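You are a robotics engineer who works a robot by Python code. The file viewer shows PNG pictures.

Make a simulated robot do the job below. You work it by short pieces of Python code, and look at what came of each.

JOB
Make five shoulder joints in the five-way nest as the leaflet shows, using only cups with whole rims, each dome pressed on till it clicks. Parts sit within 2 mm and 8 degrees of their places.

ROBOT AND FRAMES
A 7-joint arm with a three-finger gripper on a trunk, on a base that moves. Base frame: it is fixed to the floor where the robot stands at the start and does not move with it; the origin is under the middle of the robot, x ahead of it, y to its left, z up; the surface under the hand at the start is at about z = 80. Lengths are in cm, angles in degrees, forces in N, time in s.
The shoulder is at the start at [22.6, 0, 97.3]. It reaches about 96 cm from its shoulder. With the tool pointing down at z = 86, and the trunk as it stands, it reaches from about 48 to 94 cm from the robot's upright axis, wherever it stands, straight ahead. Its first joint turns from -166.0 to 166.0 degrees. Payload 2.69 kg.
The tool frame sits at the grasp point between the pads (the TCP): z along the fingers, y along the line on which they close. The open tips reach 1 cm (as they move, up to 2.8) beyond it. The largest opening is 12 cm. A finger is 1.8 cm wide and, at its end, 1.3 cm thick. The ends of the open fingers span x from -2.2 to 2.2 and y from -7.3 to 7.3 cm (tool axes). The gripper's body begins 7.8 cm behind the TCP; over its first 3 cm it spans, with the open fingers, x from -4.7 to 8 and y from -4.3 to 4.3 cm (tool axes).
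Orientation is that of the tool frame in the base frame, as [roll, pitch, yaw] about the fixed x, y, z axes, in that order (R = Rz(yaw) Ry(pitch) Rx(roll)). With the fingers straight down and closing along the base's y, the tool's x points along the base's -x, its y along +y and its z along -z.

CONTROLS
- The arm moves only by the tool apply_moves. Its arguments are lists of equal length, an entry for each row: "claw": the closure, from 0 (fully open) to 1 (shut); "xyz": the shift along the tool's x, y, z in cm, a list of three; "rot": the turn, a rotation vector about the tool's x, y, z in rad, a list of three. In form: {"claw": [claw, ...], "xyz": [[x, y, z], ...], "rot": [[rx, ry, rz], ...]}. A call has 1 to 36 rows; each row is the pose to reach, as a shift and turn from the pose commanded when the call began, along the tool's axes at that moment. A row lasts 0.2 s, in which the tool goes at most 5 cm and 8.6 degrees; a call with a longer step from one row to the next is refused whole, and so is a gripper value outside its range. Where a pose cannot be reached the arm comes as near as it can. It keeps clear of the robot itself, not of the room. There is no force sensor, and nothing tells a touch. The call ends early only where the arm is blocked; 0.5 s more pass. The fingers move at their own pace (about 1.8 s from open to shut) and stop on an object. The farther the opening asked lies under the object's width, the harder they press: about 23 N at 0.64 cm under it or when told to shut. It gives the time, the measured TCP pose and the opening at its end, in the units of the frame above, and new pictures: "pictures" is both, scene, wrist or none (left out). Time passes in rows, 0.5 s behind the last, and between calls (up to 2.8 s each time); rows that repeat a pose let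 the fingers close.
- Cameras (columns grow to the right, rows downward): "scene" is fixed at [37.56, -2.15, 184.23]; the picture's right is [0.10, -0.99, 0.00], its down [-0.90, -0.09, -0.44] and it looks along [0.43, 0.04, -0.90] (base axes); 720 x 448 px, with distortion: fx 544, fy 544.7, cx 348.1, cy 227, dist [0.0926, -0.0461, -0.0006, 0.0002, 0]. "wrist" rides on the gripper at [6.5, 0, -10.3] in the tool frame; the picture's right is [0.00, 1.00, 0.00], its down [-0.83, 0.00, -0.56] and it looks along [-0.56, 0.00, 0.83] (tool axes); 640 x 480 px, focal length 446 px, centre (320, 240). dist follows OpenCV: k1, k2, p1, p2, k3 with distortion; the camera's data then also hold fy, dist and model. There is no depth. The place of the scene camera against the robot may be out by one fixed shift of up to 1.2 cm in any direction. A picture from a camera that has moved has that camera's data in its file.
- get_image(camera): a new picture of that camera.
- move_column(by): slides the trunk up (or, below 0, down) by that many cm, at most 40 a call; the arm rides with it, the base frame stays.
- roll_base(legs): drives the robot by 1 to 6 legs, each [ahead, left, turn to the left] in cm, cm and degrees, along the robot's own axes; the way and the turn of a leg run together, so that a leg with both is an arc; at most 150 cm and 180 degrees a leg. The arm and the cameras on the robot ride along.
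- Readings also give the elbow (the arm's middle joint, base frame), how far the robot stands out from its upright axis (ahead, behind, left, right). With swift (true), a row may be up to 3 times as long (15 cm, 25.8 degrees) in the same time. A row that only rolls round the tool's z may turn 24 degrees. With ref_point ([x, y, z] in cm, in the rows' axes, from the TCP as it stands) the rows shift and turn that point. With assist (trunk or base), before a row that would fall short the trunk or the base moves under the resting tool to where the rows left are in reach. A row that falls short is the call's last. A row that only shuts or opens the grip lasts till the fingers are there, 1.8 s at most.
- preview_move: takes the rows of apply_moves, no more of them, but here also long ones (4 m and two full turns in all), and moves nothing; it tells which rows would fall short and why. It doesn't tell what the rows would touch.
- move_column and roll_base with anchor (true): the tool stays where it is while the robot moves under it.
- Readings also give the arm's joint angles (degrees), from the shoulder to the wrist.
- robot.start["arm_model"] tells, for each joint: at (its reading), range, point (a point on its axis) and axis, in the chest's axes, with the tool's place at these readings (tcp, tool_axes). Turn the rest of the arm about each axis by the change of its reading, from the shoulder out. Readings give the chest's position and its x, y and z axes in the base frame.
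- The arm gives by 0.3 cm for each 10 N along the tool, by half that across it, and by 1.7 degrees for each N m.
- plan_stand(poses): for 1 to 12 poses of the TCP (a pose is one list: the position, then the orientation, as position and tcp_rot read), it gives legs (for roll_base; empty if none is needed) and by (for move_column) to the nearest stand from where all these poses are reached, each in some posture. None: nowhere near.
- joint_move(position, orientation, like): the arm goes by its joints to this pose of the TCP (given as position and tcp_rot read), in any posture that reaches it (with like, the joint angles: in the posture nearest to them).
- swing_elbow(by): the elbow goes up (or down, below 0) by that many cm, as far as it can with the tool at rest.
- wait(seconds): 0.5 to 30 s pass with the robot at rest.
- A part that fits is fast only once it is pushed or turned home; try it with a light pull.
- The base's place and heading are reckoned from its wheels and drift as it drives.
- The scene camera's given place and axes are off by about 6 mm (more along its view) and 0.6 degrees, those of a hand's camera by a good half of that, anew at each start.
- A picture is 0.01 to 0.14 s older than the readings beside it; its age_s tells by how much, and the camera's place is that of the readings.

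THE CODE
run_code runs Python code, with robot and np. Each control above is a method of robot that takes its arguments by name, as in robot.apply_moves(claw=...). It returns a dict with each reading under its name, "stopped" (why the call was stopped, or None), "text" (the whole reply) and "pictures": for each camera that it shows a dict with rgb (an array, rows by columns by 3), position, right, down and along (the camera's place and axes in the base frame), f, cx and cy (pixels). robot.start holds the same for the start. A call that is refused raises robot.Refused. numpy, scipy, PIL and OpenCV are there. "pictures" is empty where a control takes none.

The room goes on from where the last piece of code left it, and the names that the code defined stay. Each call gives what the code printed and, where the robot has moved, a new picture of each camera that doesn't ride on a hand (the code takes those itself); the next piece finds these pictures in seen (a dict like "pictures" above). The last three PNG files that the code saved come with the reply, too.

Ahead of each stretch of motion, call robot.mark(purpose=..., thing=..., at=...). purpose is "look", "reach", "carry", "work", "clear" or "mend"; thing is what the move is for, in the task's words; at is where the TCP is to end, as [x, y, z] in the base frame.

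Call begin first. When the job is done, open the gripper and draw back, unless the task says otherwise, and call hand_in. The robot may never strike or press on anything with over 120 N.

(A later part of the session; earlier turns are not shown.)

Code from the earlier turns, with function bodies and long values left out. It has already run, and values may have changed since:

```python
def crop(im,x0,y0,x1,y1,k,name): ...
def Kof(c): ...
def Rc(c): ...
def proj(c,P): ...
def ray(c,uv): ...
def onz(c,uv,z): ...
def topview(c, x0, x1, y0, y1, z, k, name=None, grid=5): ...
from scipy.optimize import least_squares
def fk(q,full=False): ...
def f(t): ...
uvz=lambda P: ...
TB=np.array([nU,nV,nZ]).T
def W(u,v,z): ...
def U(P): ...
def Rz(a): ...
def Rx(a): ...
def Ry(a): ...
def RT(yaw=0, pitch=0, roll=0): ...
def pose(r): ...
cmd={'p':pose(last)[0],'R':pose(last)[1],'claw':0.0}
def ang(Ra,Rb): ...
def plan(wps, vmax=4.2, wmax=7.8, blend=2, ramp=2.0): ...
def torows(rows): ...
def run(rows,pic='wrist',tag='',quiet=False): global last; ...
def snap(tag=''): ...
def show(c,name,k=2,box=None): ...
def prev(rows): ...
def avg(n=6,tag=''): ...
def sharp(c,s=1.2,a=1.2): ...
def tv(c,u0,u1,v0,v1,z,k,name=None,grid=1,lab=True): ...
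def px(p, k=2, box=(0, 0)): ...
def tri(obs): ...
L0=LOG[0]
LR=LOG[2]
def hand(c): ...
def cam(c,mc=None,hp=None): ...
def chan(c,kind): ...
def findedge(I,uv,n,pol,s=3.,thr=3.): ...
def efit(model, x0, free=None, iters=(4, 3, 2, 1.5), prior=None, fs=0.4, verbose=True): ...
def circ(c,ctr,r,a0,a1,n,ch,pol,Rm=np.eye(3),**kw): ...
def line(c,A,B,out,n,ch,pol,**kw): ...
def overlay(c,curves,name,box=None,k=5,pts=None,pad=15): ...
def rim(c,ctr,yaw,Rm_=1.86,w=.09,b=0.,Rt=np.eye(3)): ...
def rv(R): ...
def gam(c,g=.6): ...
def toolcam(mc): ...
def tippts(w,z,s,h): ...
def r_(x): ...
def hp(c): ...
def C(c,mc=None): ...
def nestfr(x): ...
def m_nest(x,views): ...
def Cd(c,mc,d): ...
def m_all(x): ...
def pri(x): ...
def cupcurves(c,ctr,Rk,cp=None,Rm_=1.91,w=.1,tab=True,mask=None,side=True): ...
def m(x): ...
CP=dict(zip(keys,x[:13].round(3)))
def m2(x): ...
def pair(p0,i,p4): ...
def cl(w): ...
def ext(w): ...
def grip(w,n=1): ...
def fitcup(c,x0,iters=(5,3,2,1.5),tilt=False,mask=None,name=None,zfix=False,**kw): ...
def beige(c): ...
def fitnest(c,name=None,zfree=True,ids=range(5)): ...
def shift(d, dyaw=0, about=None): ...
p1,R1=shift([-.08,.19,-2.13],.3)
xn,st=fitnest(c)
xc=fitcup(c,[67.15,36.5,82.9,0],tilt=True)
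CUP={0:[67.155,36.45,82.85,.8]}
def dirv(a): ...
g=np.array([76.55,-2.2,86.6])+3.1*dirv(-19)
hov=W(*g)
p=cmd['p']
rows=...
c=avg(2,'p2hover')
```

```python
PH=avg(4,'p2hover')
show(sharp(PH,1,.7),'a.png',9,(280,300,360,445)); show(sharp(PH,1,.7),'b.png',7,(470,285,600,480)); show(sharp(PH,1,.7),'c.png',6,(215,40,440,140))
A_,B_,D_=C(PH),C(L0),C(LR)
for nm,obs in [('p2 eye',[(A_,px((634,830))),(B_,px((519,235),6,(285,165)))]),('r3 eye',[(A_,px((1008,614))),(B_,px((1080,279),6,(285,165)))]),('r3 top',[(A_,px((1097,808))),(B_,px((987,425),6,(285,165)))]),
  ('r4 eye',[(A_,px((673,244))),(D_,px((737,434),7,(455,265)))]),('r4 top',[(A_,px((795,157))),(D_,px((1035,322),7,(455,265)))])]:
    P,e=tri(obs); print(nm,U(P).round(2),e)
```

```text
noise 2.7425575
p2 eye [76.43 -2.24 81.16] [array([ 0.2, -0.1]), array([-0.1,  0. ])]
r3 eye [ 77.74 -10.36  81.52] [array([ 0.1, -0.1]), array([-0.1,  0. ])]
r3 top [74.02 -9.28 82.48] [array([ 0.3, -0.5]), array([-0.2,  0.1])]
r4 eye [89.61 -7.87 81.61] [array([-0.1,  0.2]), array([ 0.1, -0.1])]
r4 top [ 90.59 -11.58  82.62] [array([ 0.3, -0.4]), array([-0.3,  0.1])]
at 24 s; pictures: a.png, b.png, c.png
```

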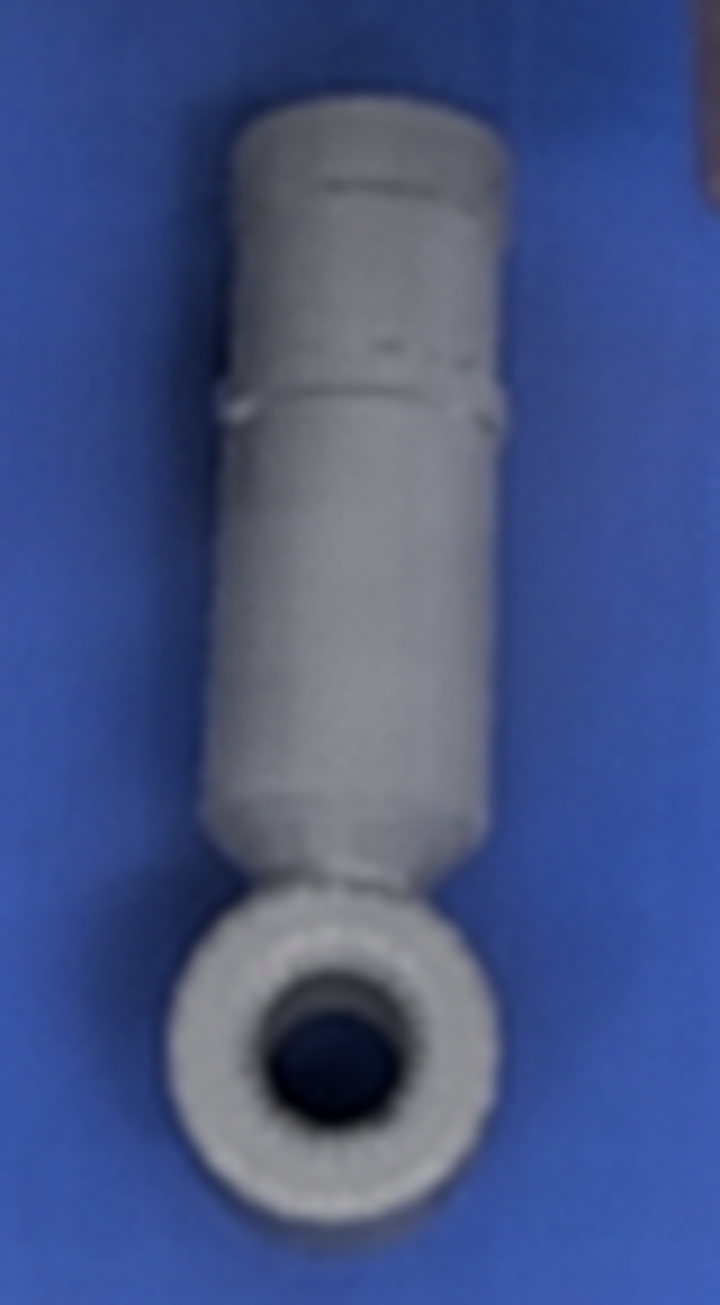

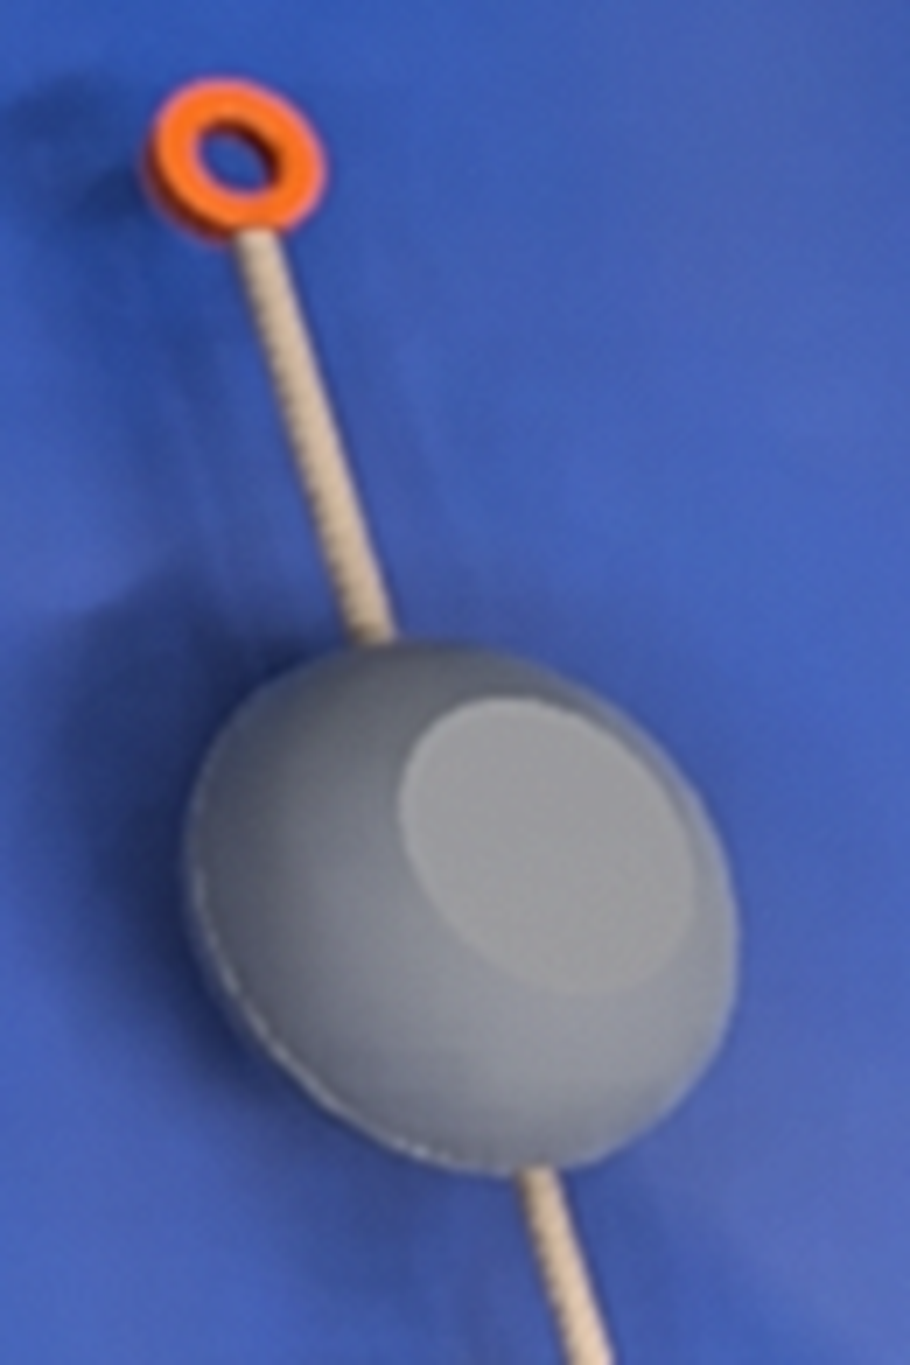

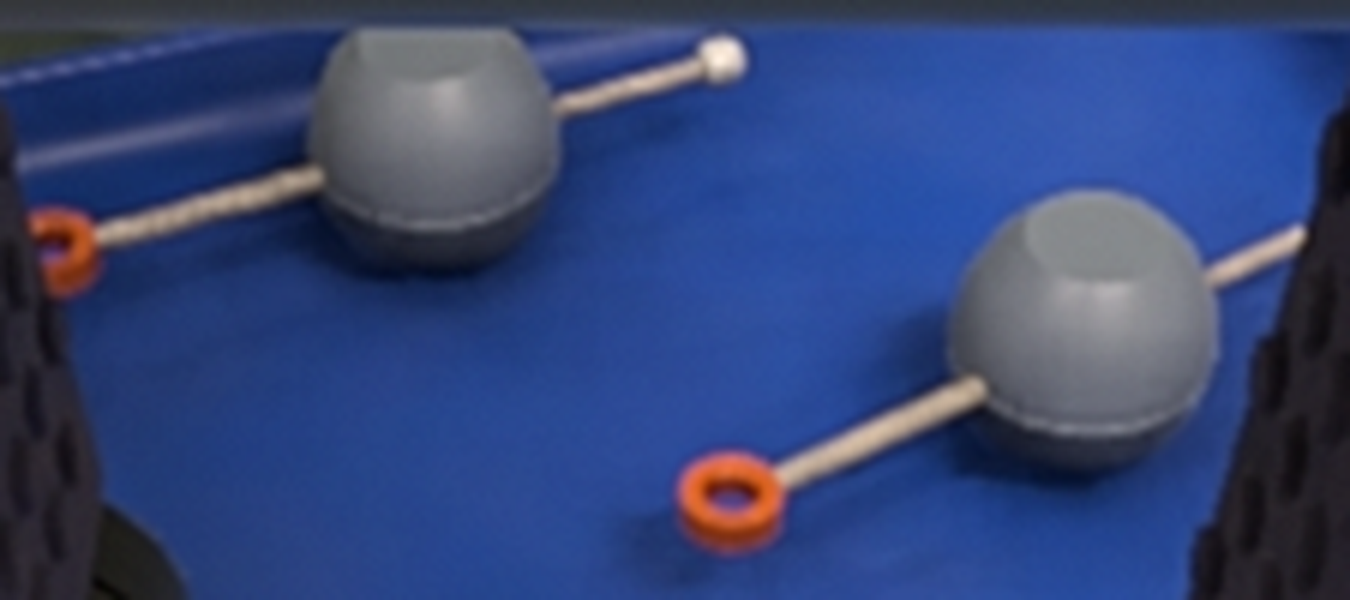

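```python
PP=dict(ro=.65,ri=.31,rs=.56,az=-.4,xe=4.1,xr=2.85,h=.87)
def cylsil(c,A,B,r,n,ch,pol,**kw):
    A=np.array(A,float);B=np.array(B,float); ax=(B-A)/np.linalg.norm(B-A); d=U(c['position'])-A; d-=ax*(d@ax); D=np.linalg.norm(d); d/=D; sdv=np.cross(ax,d); cs=[]
    for sg in (1,-1):
        o=d*(r/D)+sg*sdv*np.sqrt(1-(r/D)**2); cs.append(line(c,A+r*o,B+r*o,o,n,ch,pol,**kw))
    return cs
RXax=np.array([[0,0,1],[0,1,0],[-1,0,0.]])  # circle in the y-z plane; angle 180 = up
def pegcurves(c,ctr,Rk,pp=None,x0=1.1,x1=3.5,ch='blue',pol=1,tail=True):
    pp=pp or PP; ctr=np.array(ctr,float); cs=[]
    cs.append(circ(c,ctr,pp['ro'],45,315,44,'G',-1,Rk)); cs.append(circ(c,ctr,pp['ri'],0,345,24,'G',1,Rk))
    if x1>x0: cs+=cylsil(c,ctr+Rk@[x0,0,pp['az']],ctr+Rk@[x1,0,pp['az']],pp['rs'],20,ch,pol,thr=2)
    if tail: cs.append(circ(c,ctr+Rk@[pp['xe'],0,pp['az']],pp['rs']+.03,130,230,10,ch,pol,Rk@RXax,thr=2))
    return cs
A_,B_,D_=C(PH),C(L0),C(LR)
def m(x):
    pp=dict(PP); pp.update(ro=x[5],ri=x[6],rs=x[7],az=x[8],xe=x[9]); Rk=Rz(x[3])@Ry(x[4])
    B2=dict(B_); B2['position']=B_['position']+TB@[x[10],x[11],0]
    return pegcurves(A_,x[:3],Rk,pp)+pegcurves(B2,x[:3],Rk,pp)
x=efit(m,[76.43,-2.24,81.16,-20.5,-1.5,.65,.31,.56,-.4,4.1,0,0],iters=(3,2,1.5),prior=lambda x: np.r_[x[10:12]/.01,(x[4]+1.5)/1.]); print(x.round(3),efit.sd.round(3)); XP=x
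overlay(PH,m(x),'a.png'); overlay(L0,m(x),'b.png')
RP=dict(L=4.05,ez=-.96,ro=.44,ri=.22,tr=.62,R=1.2,bz=-1.05,rz=-1.1,rr=.125)
def sphsil(c,ctr,r,n,ch,pol,zlim=None,**kw):
    ctr=np.array(ctr,float); d=U(c['position'])-ctr; D=np.linalg.norm(d); d/=D; e1=np.cross([0,0,1],d); e1/=np.linalg.norm(e1); e2=np.cross(d,e1)
    Rm=np.array([e1,e2,d]).T; cc=ctr+d*r*r/D; rr=r*np.sqrt(1-(r/D)**2)
    return [circ(c,cc,rr,a0,a1,n,ch,pol,Rm,**kw) for a0,a1 in ((-40,40),(140,220))]
def rodcurves(c,ctr,Rk,rp=None,ball=True):
    # origin: centre of the ball's flat top; x toward the red eye
    rp=rp or RP; ctr=np.array(ctr,float); cs=[]; e=ctr+Rk@[rp['L'],0,rp['ez']]
    cs.append(circ(c,e,rp['ro'],-150,150,40,'R',-1,Rk)); cs.append(circ(c,e,rp['ri'],0,345,24,'R',1,Rk))
    cs.append(circ(c,ctr,rp['tr'],0,350,36,'G',0,Rk,thr=1.2))
    cs+=cylsil(c,ctr+Rk@[1.9,0,rp['rz']],ctr+Rk@[3.4,0,rp['rz']],rp['rr'],12,'R',-1)
    if ball: cs+=sphsil(c,ctr+Rk@[0,0,rp['bz']],rp['R'],14,'blue',1,thr=2)
    return cs
rk=list(RP)
def m(x):
    rp=dict(zip(rk,x[:9])); cs=[]
    B2=dict(B_); B2['position']=B_['position']+TB@x[17:20]
    for c in (A_,B2): cs+=rodcurves(c,x[9:12],Rz(x[12]),rp)
    cs+=rodcurves(A_,x[13:16],Rz(x[16]),rp)+rodcurves(B2,x[13:16],Rz(x[16]),rp)
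    return cs
x=efit(m,np.r_[[RP[k] for k in rk],74.02,-9.28,82.48,-16.2,90.6,-11.6,82.55,104.5,0,0,0],iters=(4,3,2,1.5),prior=lambda x: x[17:20]/.01); print(dict(zip(rk,x[:9].round(3))),x[9:].round(3)); XR=x
overlay(PH,m(x)[:7],'c.png')
```

```text
n 236 of 236 med 0.115 inl 0.96
[ 76.397  -2.228  81.195 -21.449  -0.276   0.626   0.295   0.587  -0.422   3.852   0.     -0.   ] [0.002 0.001 0.008 0.045 0.456 0.001 0.002 0.001 0.024 0.007 0.002 0.002]
n 593 of 608 med 0.21 inl 0.93
{'L': np.float64(3.892), 'ez': np.float64(-0.964), 'ro': np.float64(0.461), 'ri': np.float64(0.21), 'tr': np.float64(0.651), 'R': np.float64(1.212), 'bz': np.float64(-1.099), 'rz': np.float64(-1.076), 'rr': np.float64(0.113)} [ 74.001  -9.226  82.535 -16.658  90.577 -11.626  82.603 104.884   0.052   0.004   0.001]
at 24 s; pictures: a.png, b.png, c.png
```

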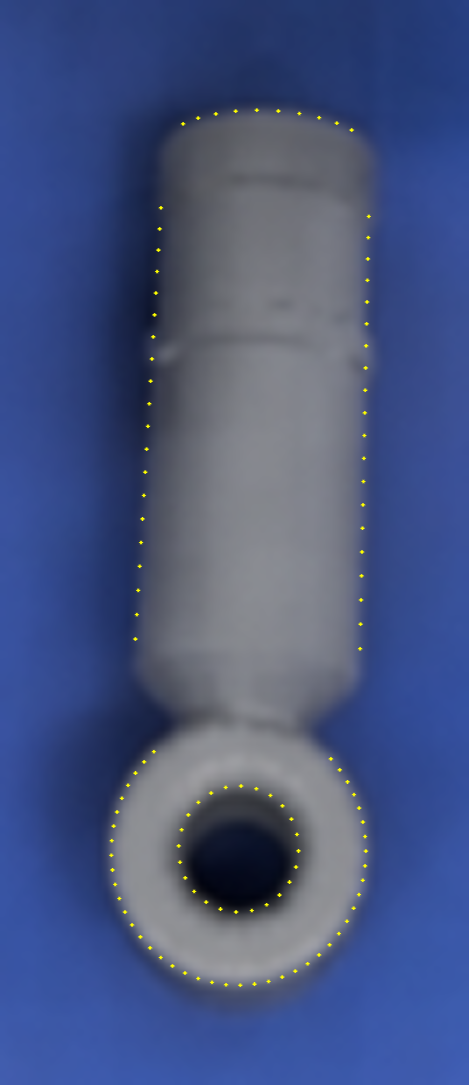

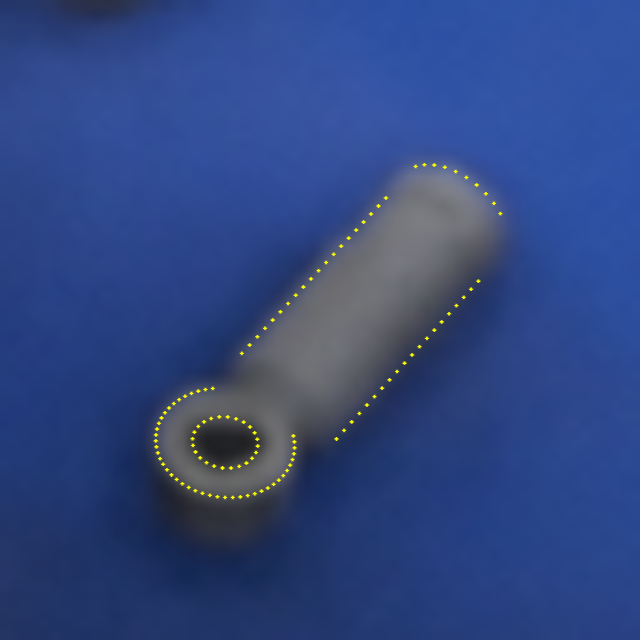

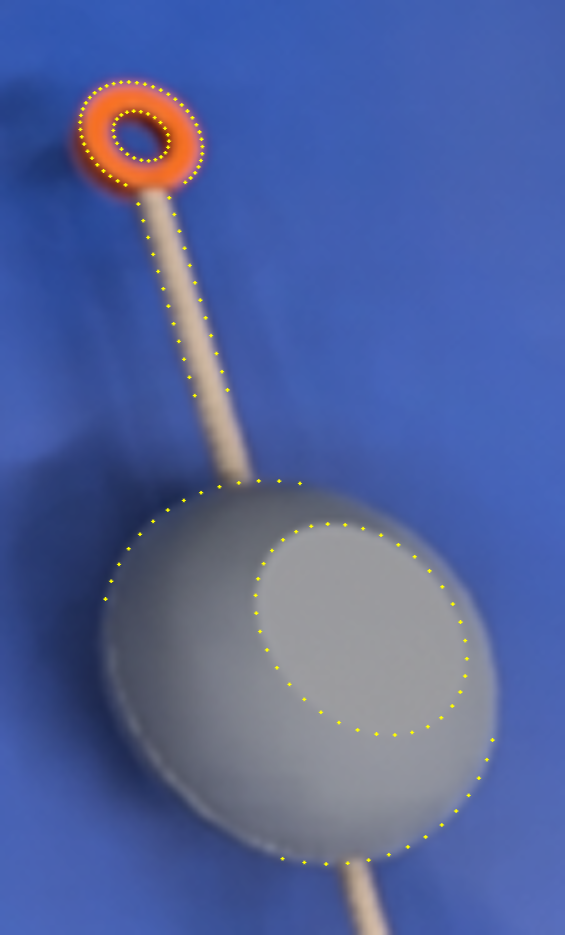

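```python
PP.update(ro=.626,ri=.295,rs=.58,az=-.42,xe=3.85); RP=dict(zip(rk,XR[:9]))
def tohand(c,P_uvz,Rt):
    # command that brings the hand (as seen in picture c) to the given pose
    p,Rh=hp(c); return c['cmd'][0]+(W(*P_uvz)-p),Rt@Rh.T@c['cmd'][1]
def fitpeg(c,x0,name=None,free=(0,1,3),iters=(6,4,3,2,1.5),prior=None,**kw):
    cc=C(c); f=lambda x: pegcurves(cc,x[:3],Rz(x[3])@Ry(x[4])@Rx(x[5]),**kw)
    x=efit(f,np.r_[x0,0,0][:6],free=free,iters=iters,prior=prior)
    if name: overlay(c,f(x),name)
    return x
xp=fitpeg(PH,[76.4,-2.23,81.19,-21.4,-1,0]); print(xp.round(3),U(hp(PH)[0]).round(3))
g=xp[:3]+2.85*dirv(xp[3]); g[2]=83.27
p1,R1=tohand(PH,g,RT(xp[3]))
robot.mark(purpose='reach',thing='peg 1',at=p1.tolist())
run(plan([(p1+[0,0,1.3],R1,cl(2.0),1.5),(p1,R1,None,.8)]),pic=None,tag='down')
c=avg(2,'p2down'); print(fitpeg(c,xp).round(3),fitpeg(c,xp,free=(0,1,2,3)).round(3),U(hp(c)[0]).round(3)); show(c,'b.png')
run(grip(0.3),pic=None,tag='close')
c=avg(2,'p2held'); show(c,'a.png')
```

```text
n 118 of 118 med 0.149 inl 0.95
[ 76.396  -2.228  81.19  -21.506  -1.      0.   ] [79.452 -3.241 86.578]
down t 25.1 uvz [78.99 -3.35 83.2 ] err [-0.08 -0.11 -0.09] rerr [0.23 0.24 0.07] w 2.0 q [0.7, 105.2, 90.2, 94.6, 74.8, 88.9, 123.1] elb [ 68.  31. 107.] trunk [-55.0, 6.3]
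noise 3.2460763
n 112 of 118 med 0.352 inl 0.72
n 113 of 118 med 0.222 inl 0.81
[ 76.304  -2.249  81.19  -21.696  -1.      0.   ] [ 76.336  -2.26   81.07  -21.757  -1.      0.   ] [79.041 -3.319 83.265]
close t 25.8 uvz [78.99 -3.35 83.19] err [-0.08 -0.11 -0.1 ] rerr [0.19 0.14 0.07] w 1.19 q [0.7, 105.2, 90.2, 94.6, 74.8, 88.9, 123.1] elb [ 68.  31. 107.] trunk [-55.0, 6.3]
noise 2.6832373
at 26 s; pictures: scene, b.png, a.png
```

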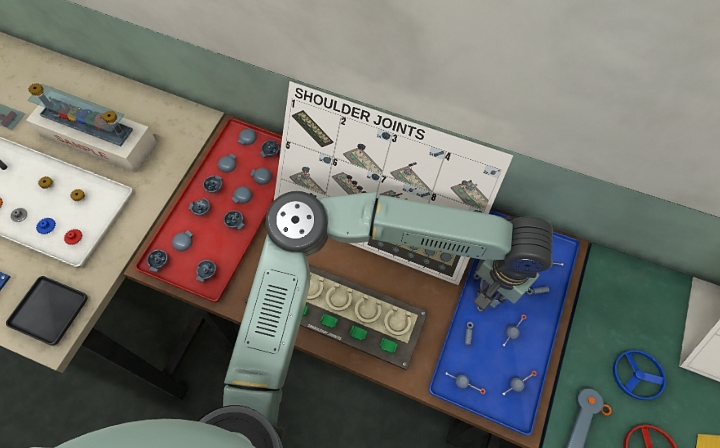

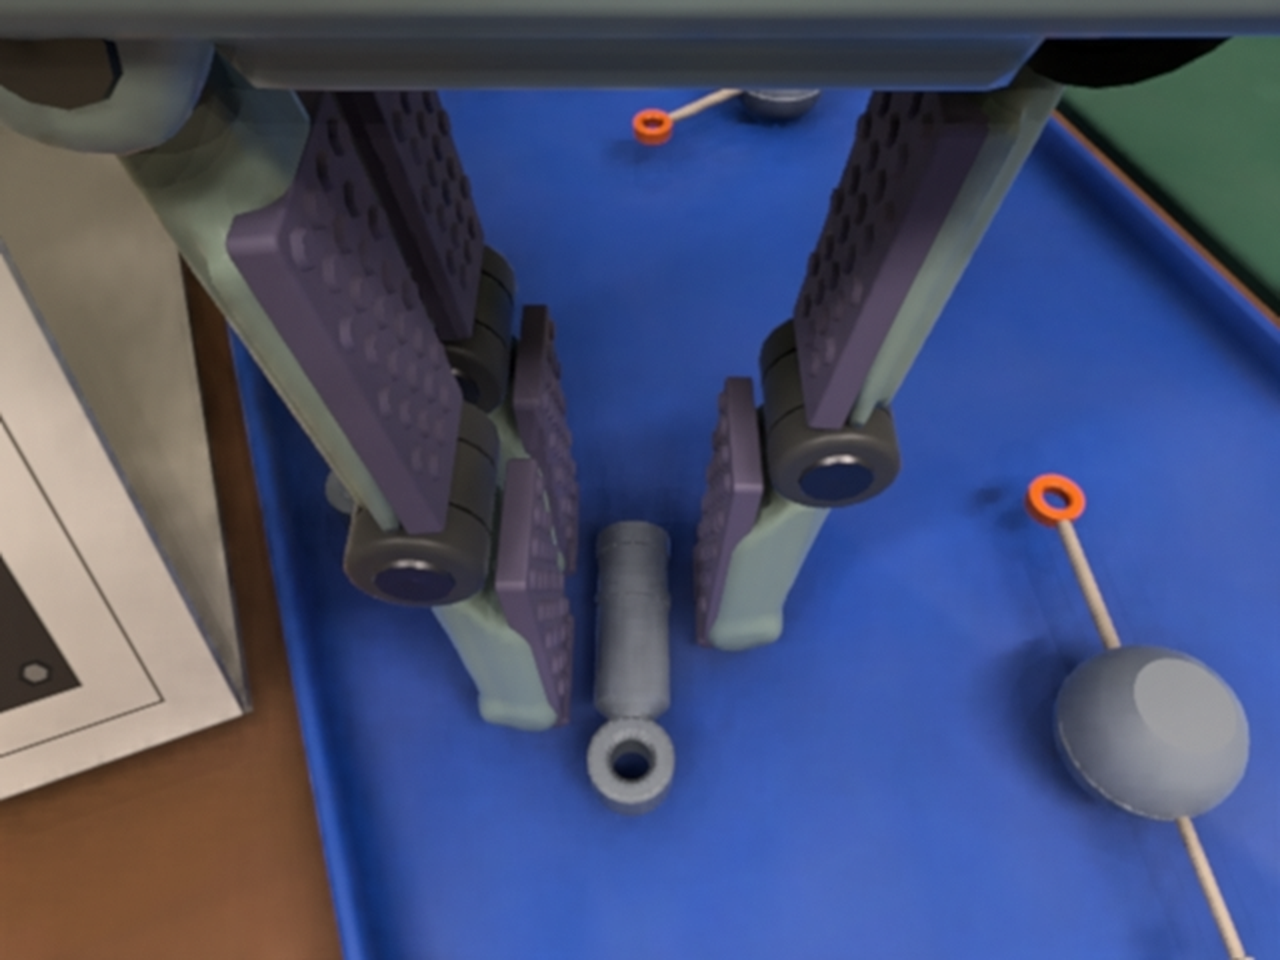

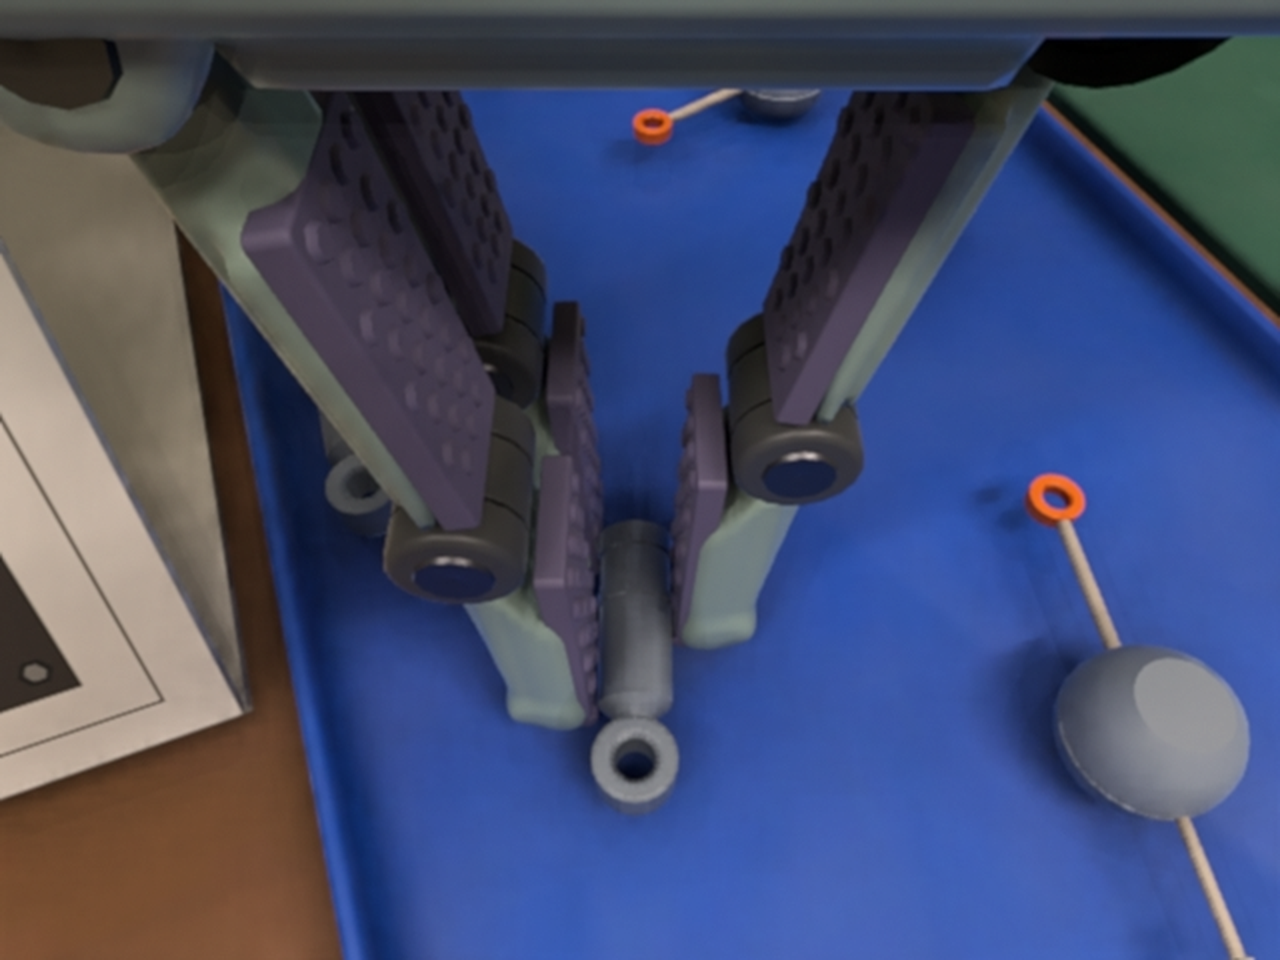

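```python
c=avg(3,'p2held'); p,Rh=hp(c)
xp=fitpeg(c,[76.32,-2.3,81.17,-21.5,-1,0],x0=1.0,x1=1.9,tail=False,ch='G',pol=0,free=(0,1)); print(xp.round(3))
eye_t=Rh.T@(W(*xp[:3])-p); print('eye in tool',eye_t.round(3))
def cuppt(k,x,y,z): 
    q=CUP[k]; return np.array(q[:3])+Rz(q[3])@np.array([x,y,z])
Rt=RT(CUP[0][3]); e=cuppt(0,.2,0,2.05); hov=W(*e)-Rt@eye_t+TB@[0,.06,.04]; p=cmd['p']
rows=plan([(p+[0,0,3],None,None,1.8),(p*.88+hov*.12+[0,0,5.2],RT(-19),None),(p*.08+hov*.92+[0,0,2.4],Rt,None),(hov,Rt,None,1.5)])
print(len(rows),prev(rows))
robot.mark(purpose='carry',thing='peg 1 onto the centre pin of cup 1',at=(hov-[0,0,1.3]).tolist())
run(rows,pic=None,tag='hover'); c=avg(2,'pegover'); show(c,'a.png')
```

```text
noise 0.9776992
Traceback (most recent call last):
  File "code29", line 3, in <module>
    xp=fitpeg(c,[76.32,-2.3,81.17,-21.5,-1,0],x0=1.0,x1=1.9,tail=False,ch='G',pol=0,free=(0,1)); print(xp.round(3))
TypeError: fitpeg() got multiple values for argument 'x0'
at 26 s; pictures: none, as the robot has not moved
```

```python
def fitpeg(c,xi,name=None,free=(0,1,3),iters=(6,4,3,2,1.5),prior=None,**kw):
    cc=C(c); f=lambda x: pegcurves(cc,x[:3],Rz(x[3])@Ry(x[4])@Rx(x[5]),**kw)
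    x=efit(f,np.r_[xi,0,0][:6],free=free,iters=iters,prior=prior)
    if name: overlay(c,f(x),name)
    return x
xp=fitpeg(c,[76.32,-2.3,81.17,-21.5,-1,0],x0=1.0,x1=0,tail=False,free=(0,1)); print(xp.round(3))
eye_t=Rh.T@(W(*xp[:3])-p); print('eye in tool',eye_t.round(3))
def cuppt(k,x,y,z): 
    q=CUP[k]; return np.array(q[:3])+Rz(q[3])@np.array([x,y,z])
Rt=RT(CUP[0][3]); e=cuppt(0,.2,0,2.05); hov=W(*e)-Rt@eye_t+TB@[0,.06,.04]; p=cmd['p']
rows=plan([(p+[0,0,3],None,None,1.8),(p*.88+hov*.12+[0,0,5.2],RT(-19),None),(p*.08+hov*.92+[0,0,2.4],Rt,None),(hov,Rt,None,1.5)])
print(len(rows),prev(rows))
robot.mark(purpose='carry',thing='peg 1 onto the centre pin of cup 1',at=(hov-[0,0,1.3]).tolist())
run(rows,pic=None,tag='hover'); c=avg(2,'pegover'); show(c,'a.png')
```

```text
n 66 of 68 med 0.191 inl 0.91
[ 76.3    -2.307  81.17  -21.5    -1.      0.   ]
eye in tool [ 2.912 -0.06   2.104]
16 every row is in reach
hover t 29.4 uvz [70.26 36.54 87.04] err [-0.01 -0.08 -0.  ] rerr [ 0.2  0.1 -0.1] w 1.19 q [-64.9, 102.0, 74.5, 123.4, 71.5, 96.1, 135.1] elb [ 42.  59. 106.] trunk [-55.0, 6.3]
noise 2.4544988
at 29 s; pictures: scene, a.png
```

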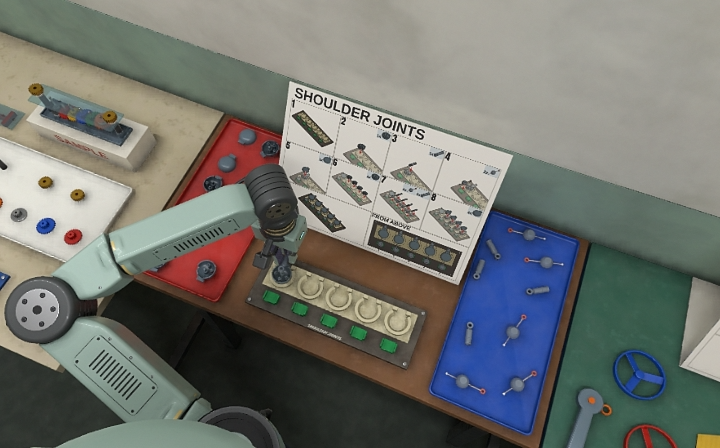

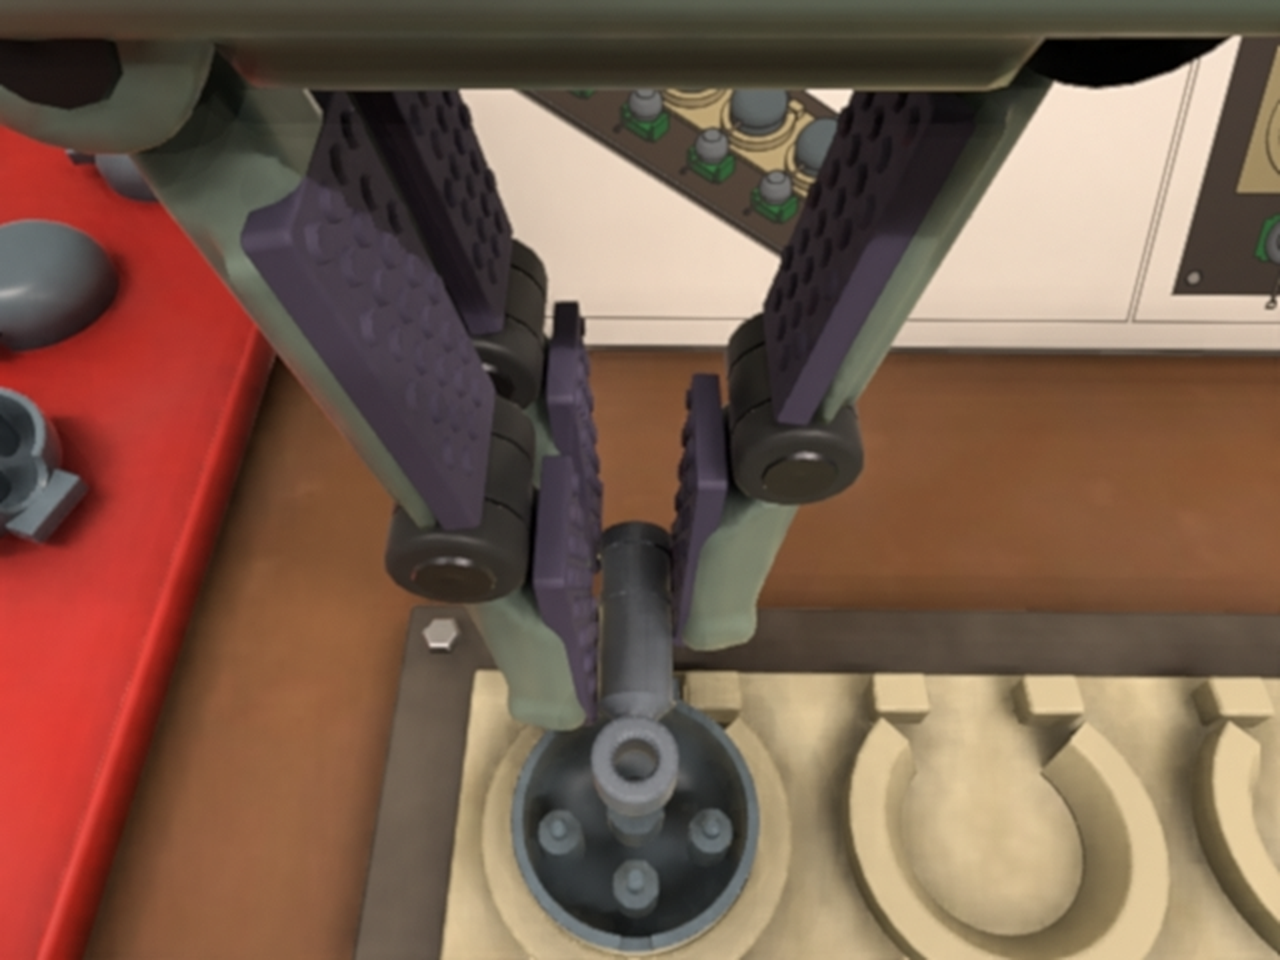

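```python
def cupnest(c,ctr,Rk,arcs=((50,168),(192,310)),side=True,centre=True,front=True):
    cp=CP; ctr=np.array(ctr,float); cs=[]
    for a0,a1 in arcs:
        cs.append(circ(c,ctr,1.815,a0,a1,30,'G',1,Rk,thr=2))
    cpos=Rk.T@(U(c['position'])-ctr)
    for (x,y,z,r,h) in ([(cp['cx'],0,cp['cz'],cp['cr'],50)] if centre else [])+([(cp['fx'],0,cp['fz'],cp['fr'],125)] if front else [])+([(cp['sx'],cp['sy'],cp['sz'],cp['sr'],125),(cp['sx'],-cp['sy'],cp['sz'],cp['sr'],125)] if side else []):
        a=np.degrees(np.arctan2(cpos[1]-y,cpos[0]-x))
        cs.append(circ(c,ctr+Rk@[x,y,z],r,a-h,a+h,16,'G',-1,Rk,thr=2))
    return cs
def fitcupn(c,k,name=None,extra=None,**kw):
    xn,st=fitnest(c); cc=C(c); z=xn[3]+.77
    f=lambda x: cupnest(cc,x[:3],Rz(x[3]),**kw)
    x=efit(f,[st[k][0],st[k][1],z,CUP[k][3] if k in CUP else 0],free=[0,1,3],iters=(3,2,1.5))
    print('nest',xn.round(3),'cup',x.round(3),'off',(x[:2]-st[k][:2]).round(3))
    fitcupn.curves=f(x)
    return x
def heldpeg(c,eye_t):
    p,Rh=hp(c); e=U(p+Rh@eye_t); tail=U(Rh@[-1,0,0]); yaw=np.degrees(np.arctan2(tail[1],tail[0]))
    cc=C(c); f=lambda x: [circ(cc,x[:3],PP['ro'],45,315,44,'G',-1,Rz(yaw),thr=1.5),circ(cc,x[:3],PP['ri'],0,345,24,'G',1,Rz(yaw),thr=1.5)]
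    x=efit(f,e,free=[0,1],iters=(3,2,1.5)); print('eye moved in hand',(x-e).round(3)); heldpeg.curves=f(x)
    return x,yaw
c=avg(4,'pegover'); xc=fitcupn(c,0); xe,yaw=heldpeg(c,eye_t)
pin=xc[:3]+Rz(xc[3])@[CP['cx'],0,.5]; print('pin-eye',(pin-xe).round(3),'yaw',yaw)
overlay(c,fitcupn.curves+heldpeg.curves,'a.png')
```

```text
noise 2.649286
n 157 of 280 med 0.194 inl 0.92
n 124 of 124 med 0.107 inl 0.98
nest [67.104 24.058 -0.019 82.098] cup [67.098 36.479 82.868  1.196] off [-0.01   0.022]
n 54 of 68 med 0.16 inl 0.89
eye moved in hand [ 0.001 -0.003  0.   ]
pin-eye [-0.049  0.01  -1.57 ] yaw 0.8346445735226381
at 29 s; pictures: a.png
```

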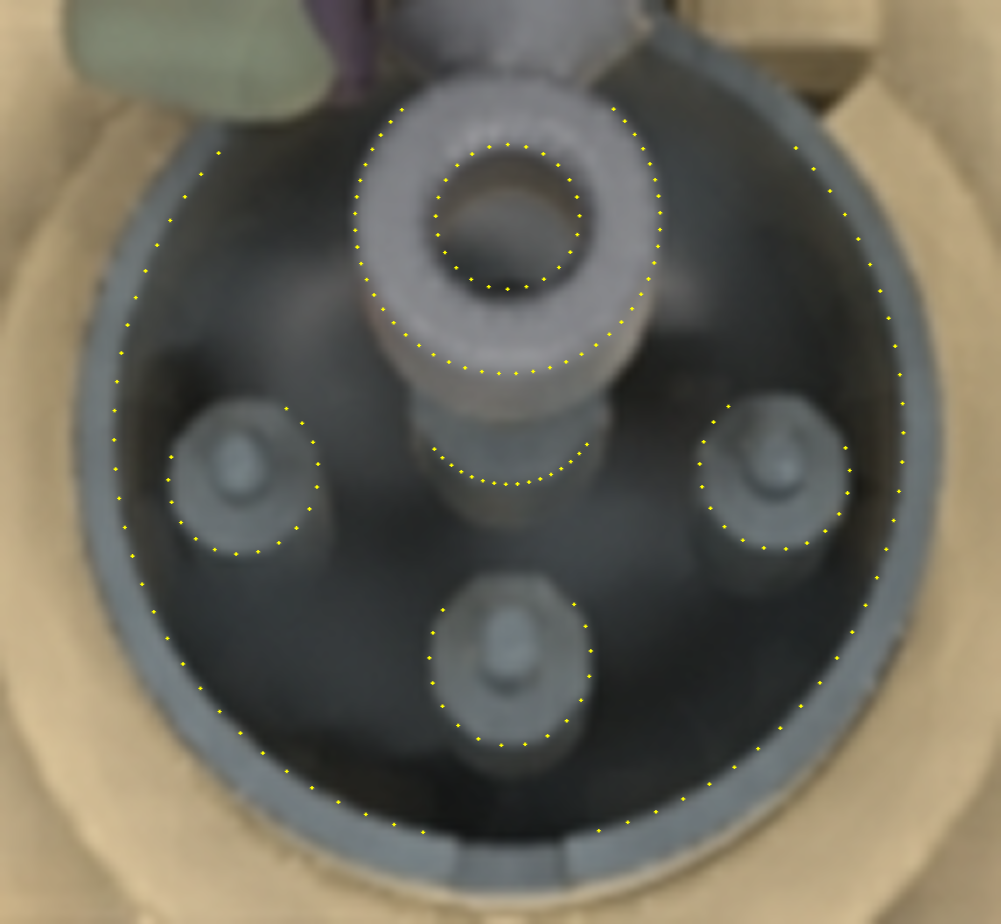

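```python
p1,R1=shift([-.045,.01,-1.38],.3,xe)
robot.mark(purpose='carry',thing='peg 1 onto the centre pin of cup 1',at=p1.tolist())
run(plan([(p1+[0,0,.9],R1,None,.6),(p1,R1,None,.45)]),pic=None,tag='thread')
c=avg(2,'pegon'); xc=fitcupn(c,0,centre=False); xe,yaw=heldpeg(c,eye_t)
pin=xc[:3]+Rz(xc[3])@[CP['cx'],0,.5]; print('pin-eye',(pin-xe).round(3),'yaw',yaw)
overlay(c,fitcupn.curves+heldpeg.curves,'a.png')
```

```text
thread t 30.7 uvz [70.21 36.69 85.65] err [-0.01  0.05 -0.01] rerr [ 0.2  0.1 -0.4] w 1.19 q [-65.2, 101.1, 76.0, 124.3, 73.1, 95.2, 134.9] elb [ 42.  59. 105.] trunk [-55.0, 6.3]
noise 4.1961813
n 180 of 280 med 0.23 inl 0.92
n 102 of 108 med 0.139 inl 0.95
nest [67.139 24.03   0.084 82.084] cup [67.135 36.541 82.854 -0.133] off [0.013 0.111]
n 62 of 68 med 0.18 inl 0.81
eye moved in hand [ 0.006 -0.001  0.   ]
pin-eye [ 0.034 -0.023 -0.254] yaw 0.9169913993306312
at 31 s; pictures: scene, a.png
```

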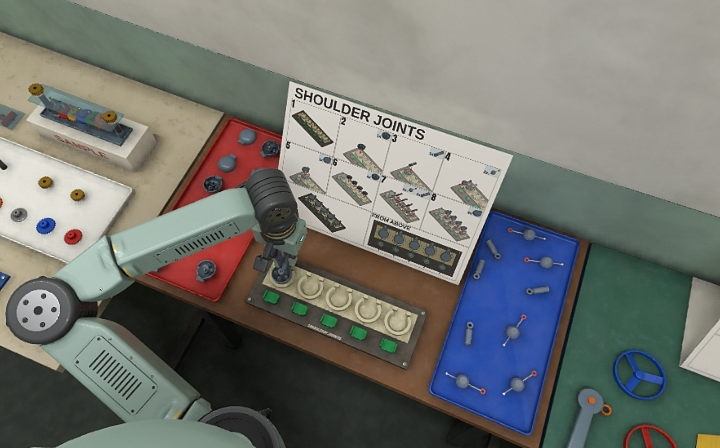

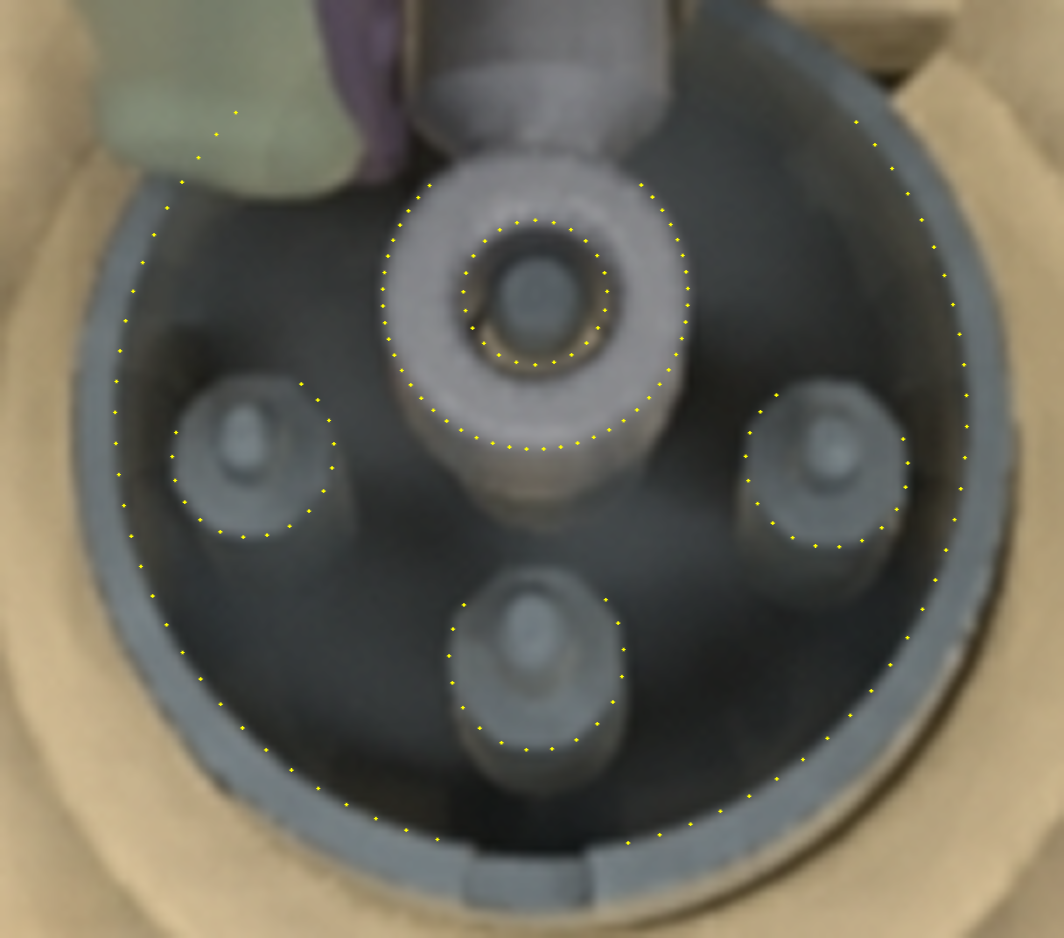

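```python
robot.mark(purpose='clear',thing='peg 1',at=cmd['p'].tolist())
run(grip(2.1),pic=None,tag='open')
c=avg(2,'pegrel'); xc=fitcupn(c,0,centre=False)
pin=xc[:3]+Rz(xc[3])@[CP['cx'],0,.435]
xq=fitpeg(c,[*pin,0,0,0],x0=1.0,x1=1.7,ch='G',pol=0,tail=False,free=(0,1,2,3),iters=(3,2,1.5)); print(xq.round(3),(xq[:3]-pin).round(3))
show(c,'a.png',4,(220,220,420,480))
```

```text
open t 31.3 uvz [70.19 36.72 85.63] err [-0.03  0.08 -0.03] rerr [ 0.2 -0.1  0.2] w 2.17 q [-65.2, 101.1, 76.2, 124.3, 73.2, 95.1, 134.4] elb [ 42.  59. 105.] trunk [-55.0, 6.3]
noise 0.70272785
n 200 of 280 med 0.194 inl 0.9
n 59 of 108 med 0.555 inl 0.61
nest [67.1   24.019  0.077 82.091] cup [67.041 36.431 82.861  1.529] off [-0.043  0.012]
n 76 of 108 med 0.202 inl 0.91
[67.335 36.43  82.999  4.431  0.     0.   ] [ 0.094 -0.007 -0.297]
at 31 s; pictures: scene, a.png
```

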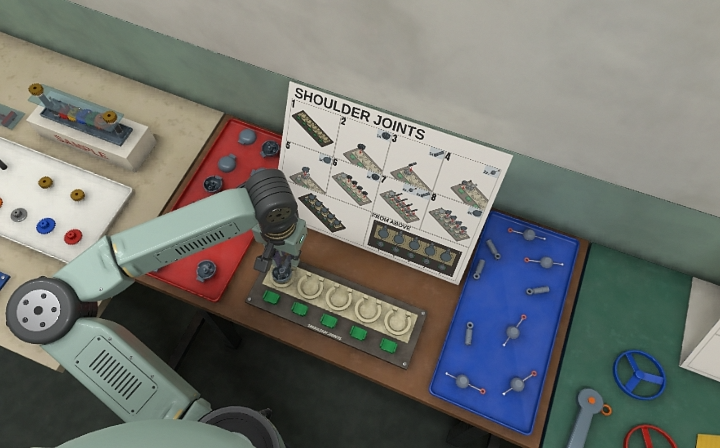

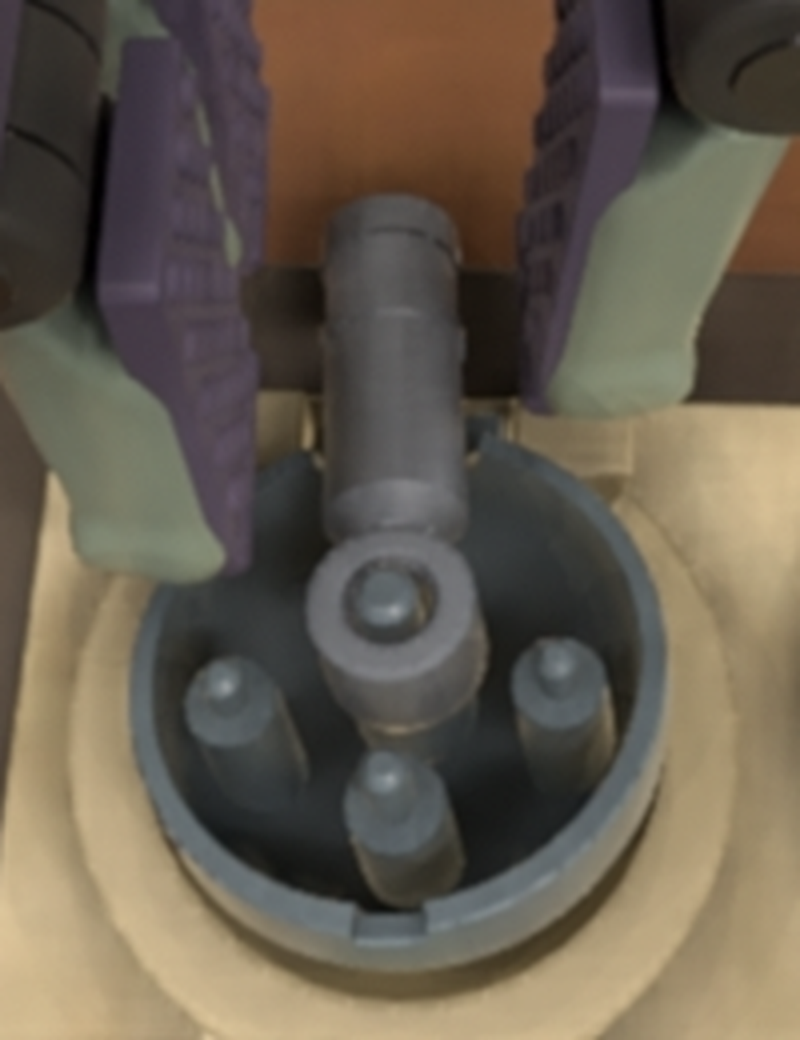

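```python
c=avg(4,'pegrel'); cc=C(c)
# shoulder centres and notch in the shown crop
pts=px([(238,708),(560,688),(397,812),(392,912)],4,(220,220))
mod=np.array([[CP['sx'],CP['sy'],CP['sz']],[CP['sx'],-CP['sy'],CP['sz']],[CP['fx'],0,CP['fz']],[-1.82,0,-.17]])
for t0 in (15,):
    f=lambda x: cupnest(cc,x[:3],Rx(x[4])@Ry(x[5])@Rz(x[3]),centre=False,arcs=((70,168),(192,320)))
    s_=least_squares(lambda x: np.r_[(proj(cc,(x[:3]+mod@(Rx(x[4])@Ry(x[5])@Rz(x[3])).T)@TB.T)-pts).ravel(),(x[2]-82.9)*10,(x[5]-t0)*.1,x[4]*.1],[67.3,36.5,82.9,0,0,t0]); print(s_.x.round(2))
    x=efit(f,s_.x,iters=(5,3,2,1.5)); print(x.round(2),efit.sd.round(2))
overlay(c,f(x),'a.png')
print('hand',U(hp(c)[0]).round(2),'tips z',U(hp(c)[0])[2]-ext(2.17))
Rk=Rx(x[4])@Ry(x[5])@Rz(x[3])
for a in (30,45,60,-30,-45,180): print(a,(x[:3]+Rk@(2*dirv(a))).round(2))
s=robot.get_image(camera='scene')['pictures']['scene']; crop(s['rgb'],240,230,340,320,10,'b.png')
```

```text
noise 3.2434409
[ 67.25  36.47  82.88   2.24 -10.36  16.95]
n 104 of 108 med 0.164 inl 0.95
[67.27 36.51 83.08  2.56 -8.31 12.06] [0.   0.   0.01 0.12 0.2  0.32]
hand [70.17 36.65 85.62] tips z 82.88186617290063
30 [68.92 37.52 82.58]
45 [68.59 37.93 82.59]
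60 [68.17 38.23 82.64]
-30 [69.01 35.54 82.85]
-45 [68.71 35.13 82.97]
180 [65.32 36.48 83.51]
at 31 s; pictures: a.png, b.png
```

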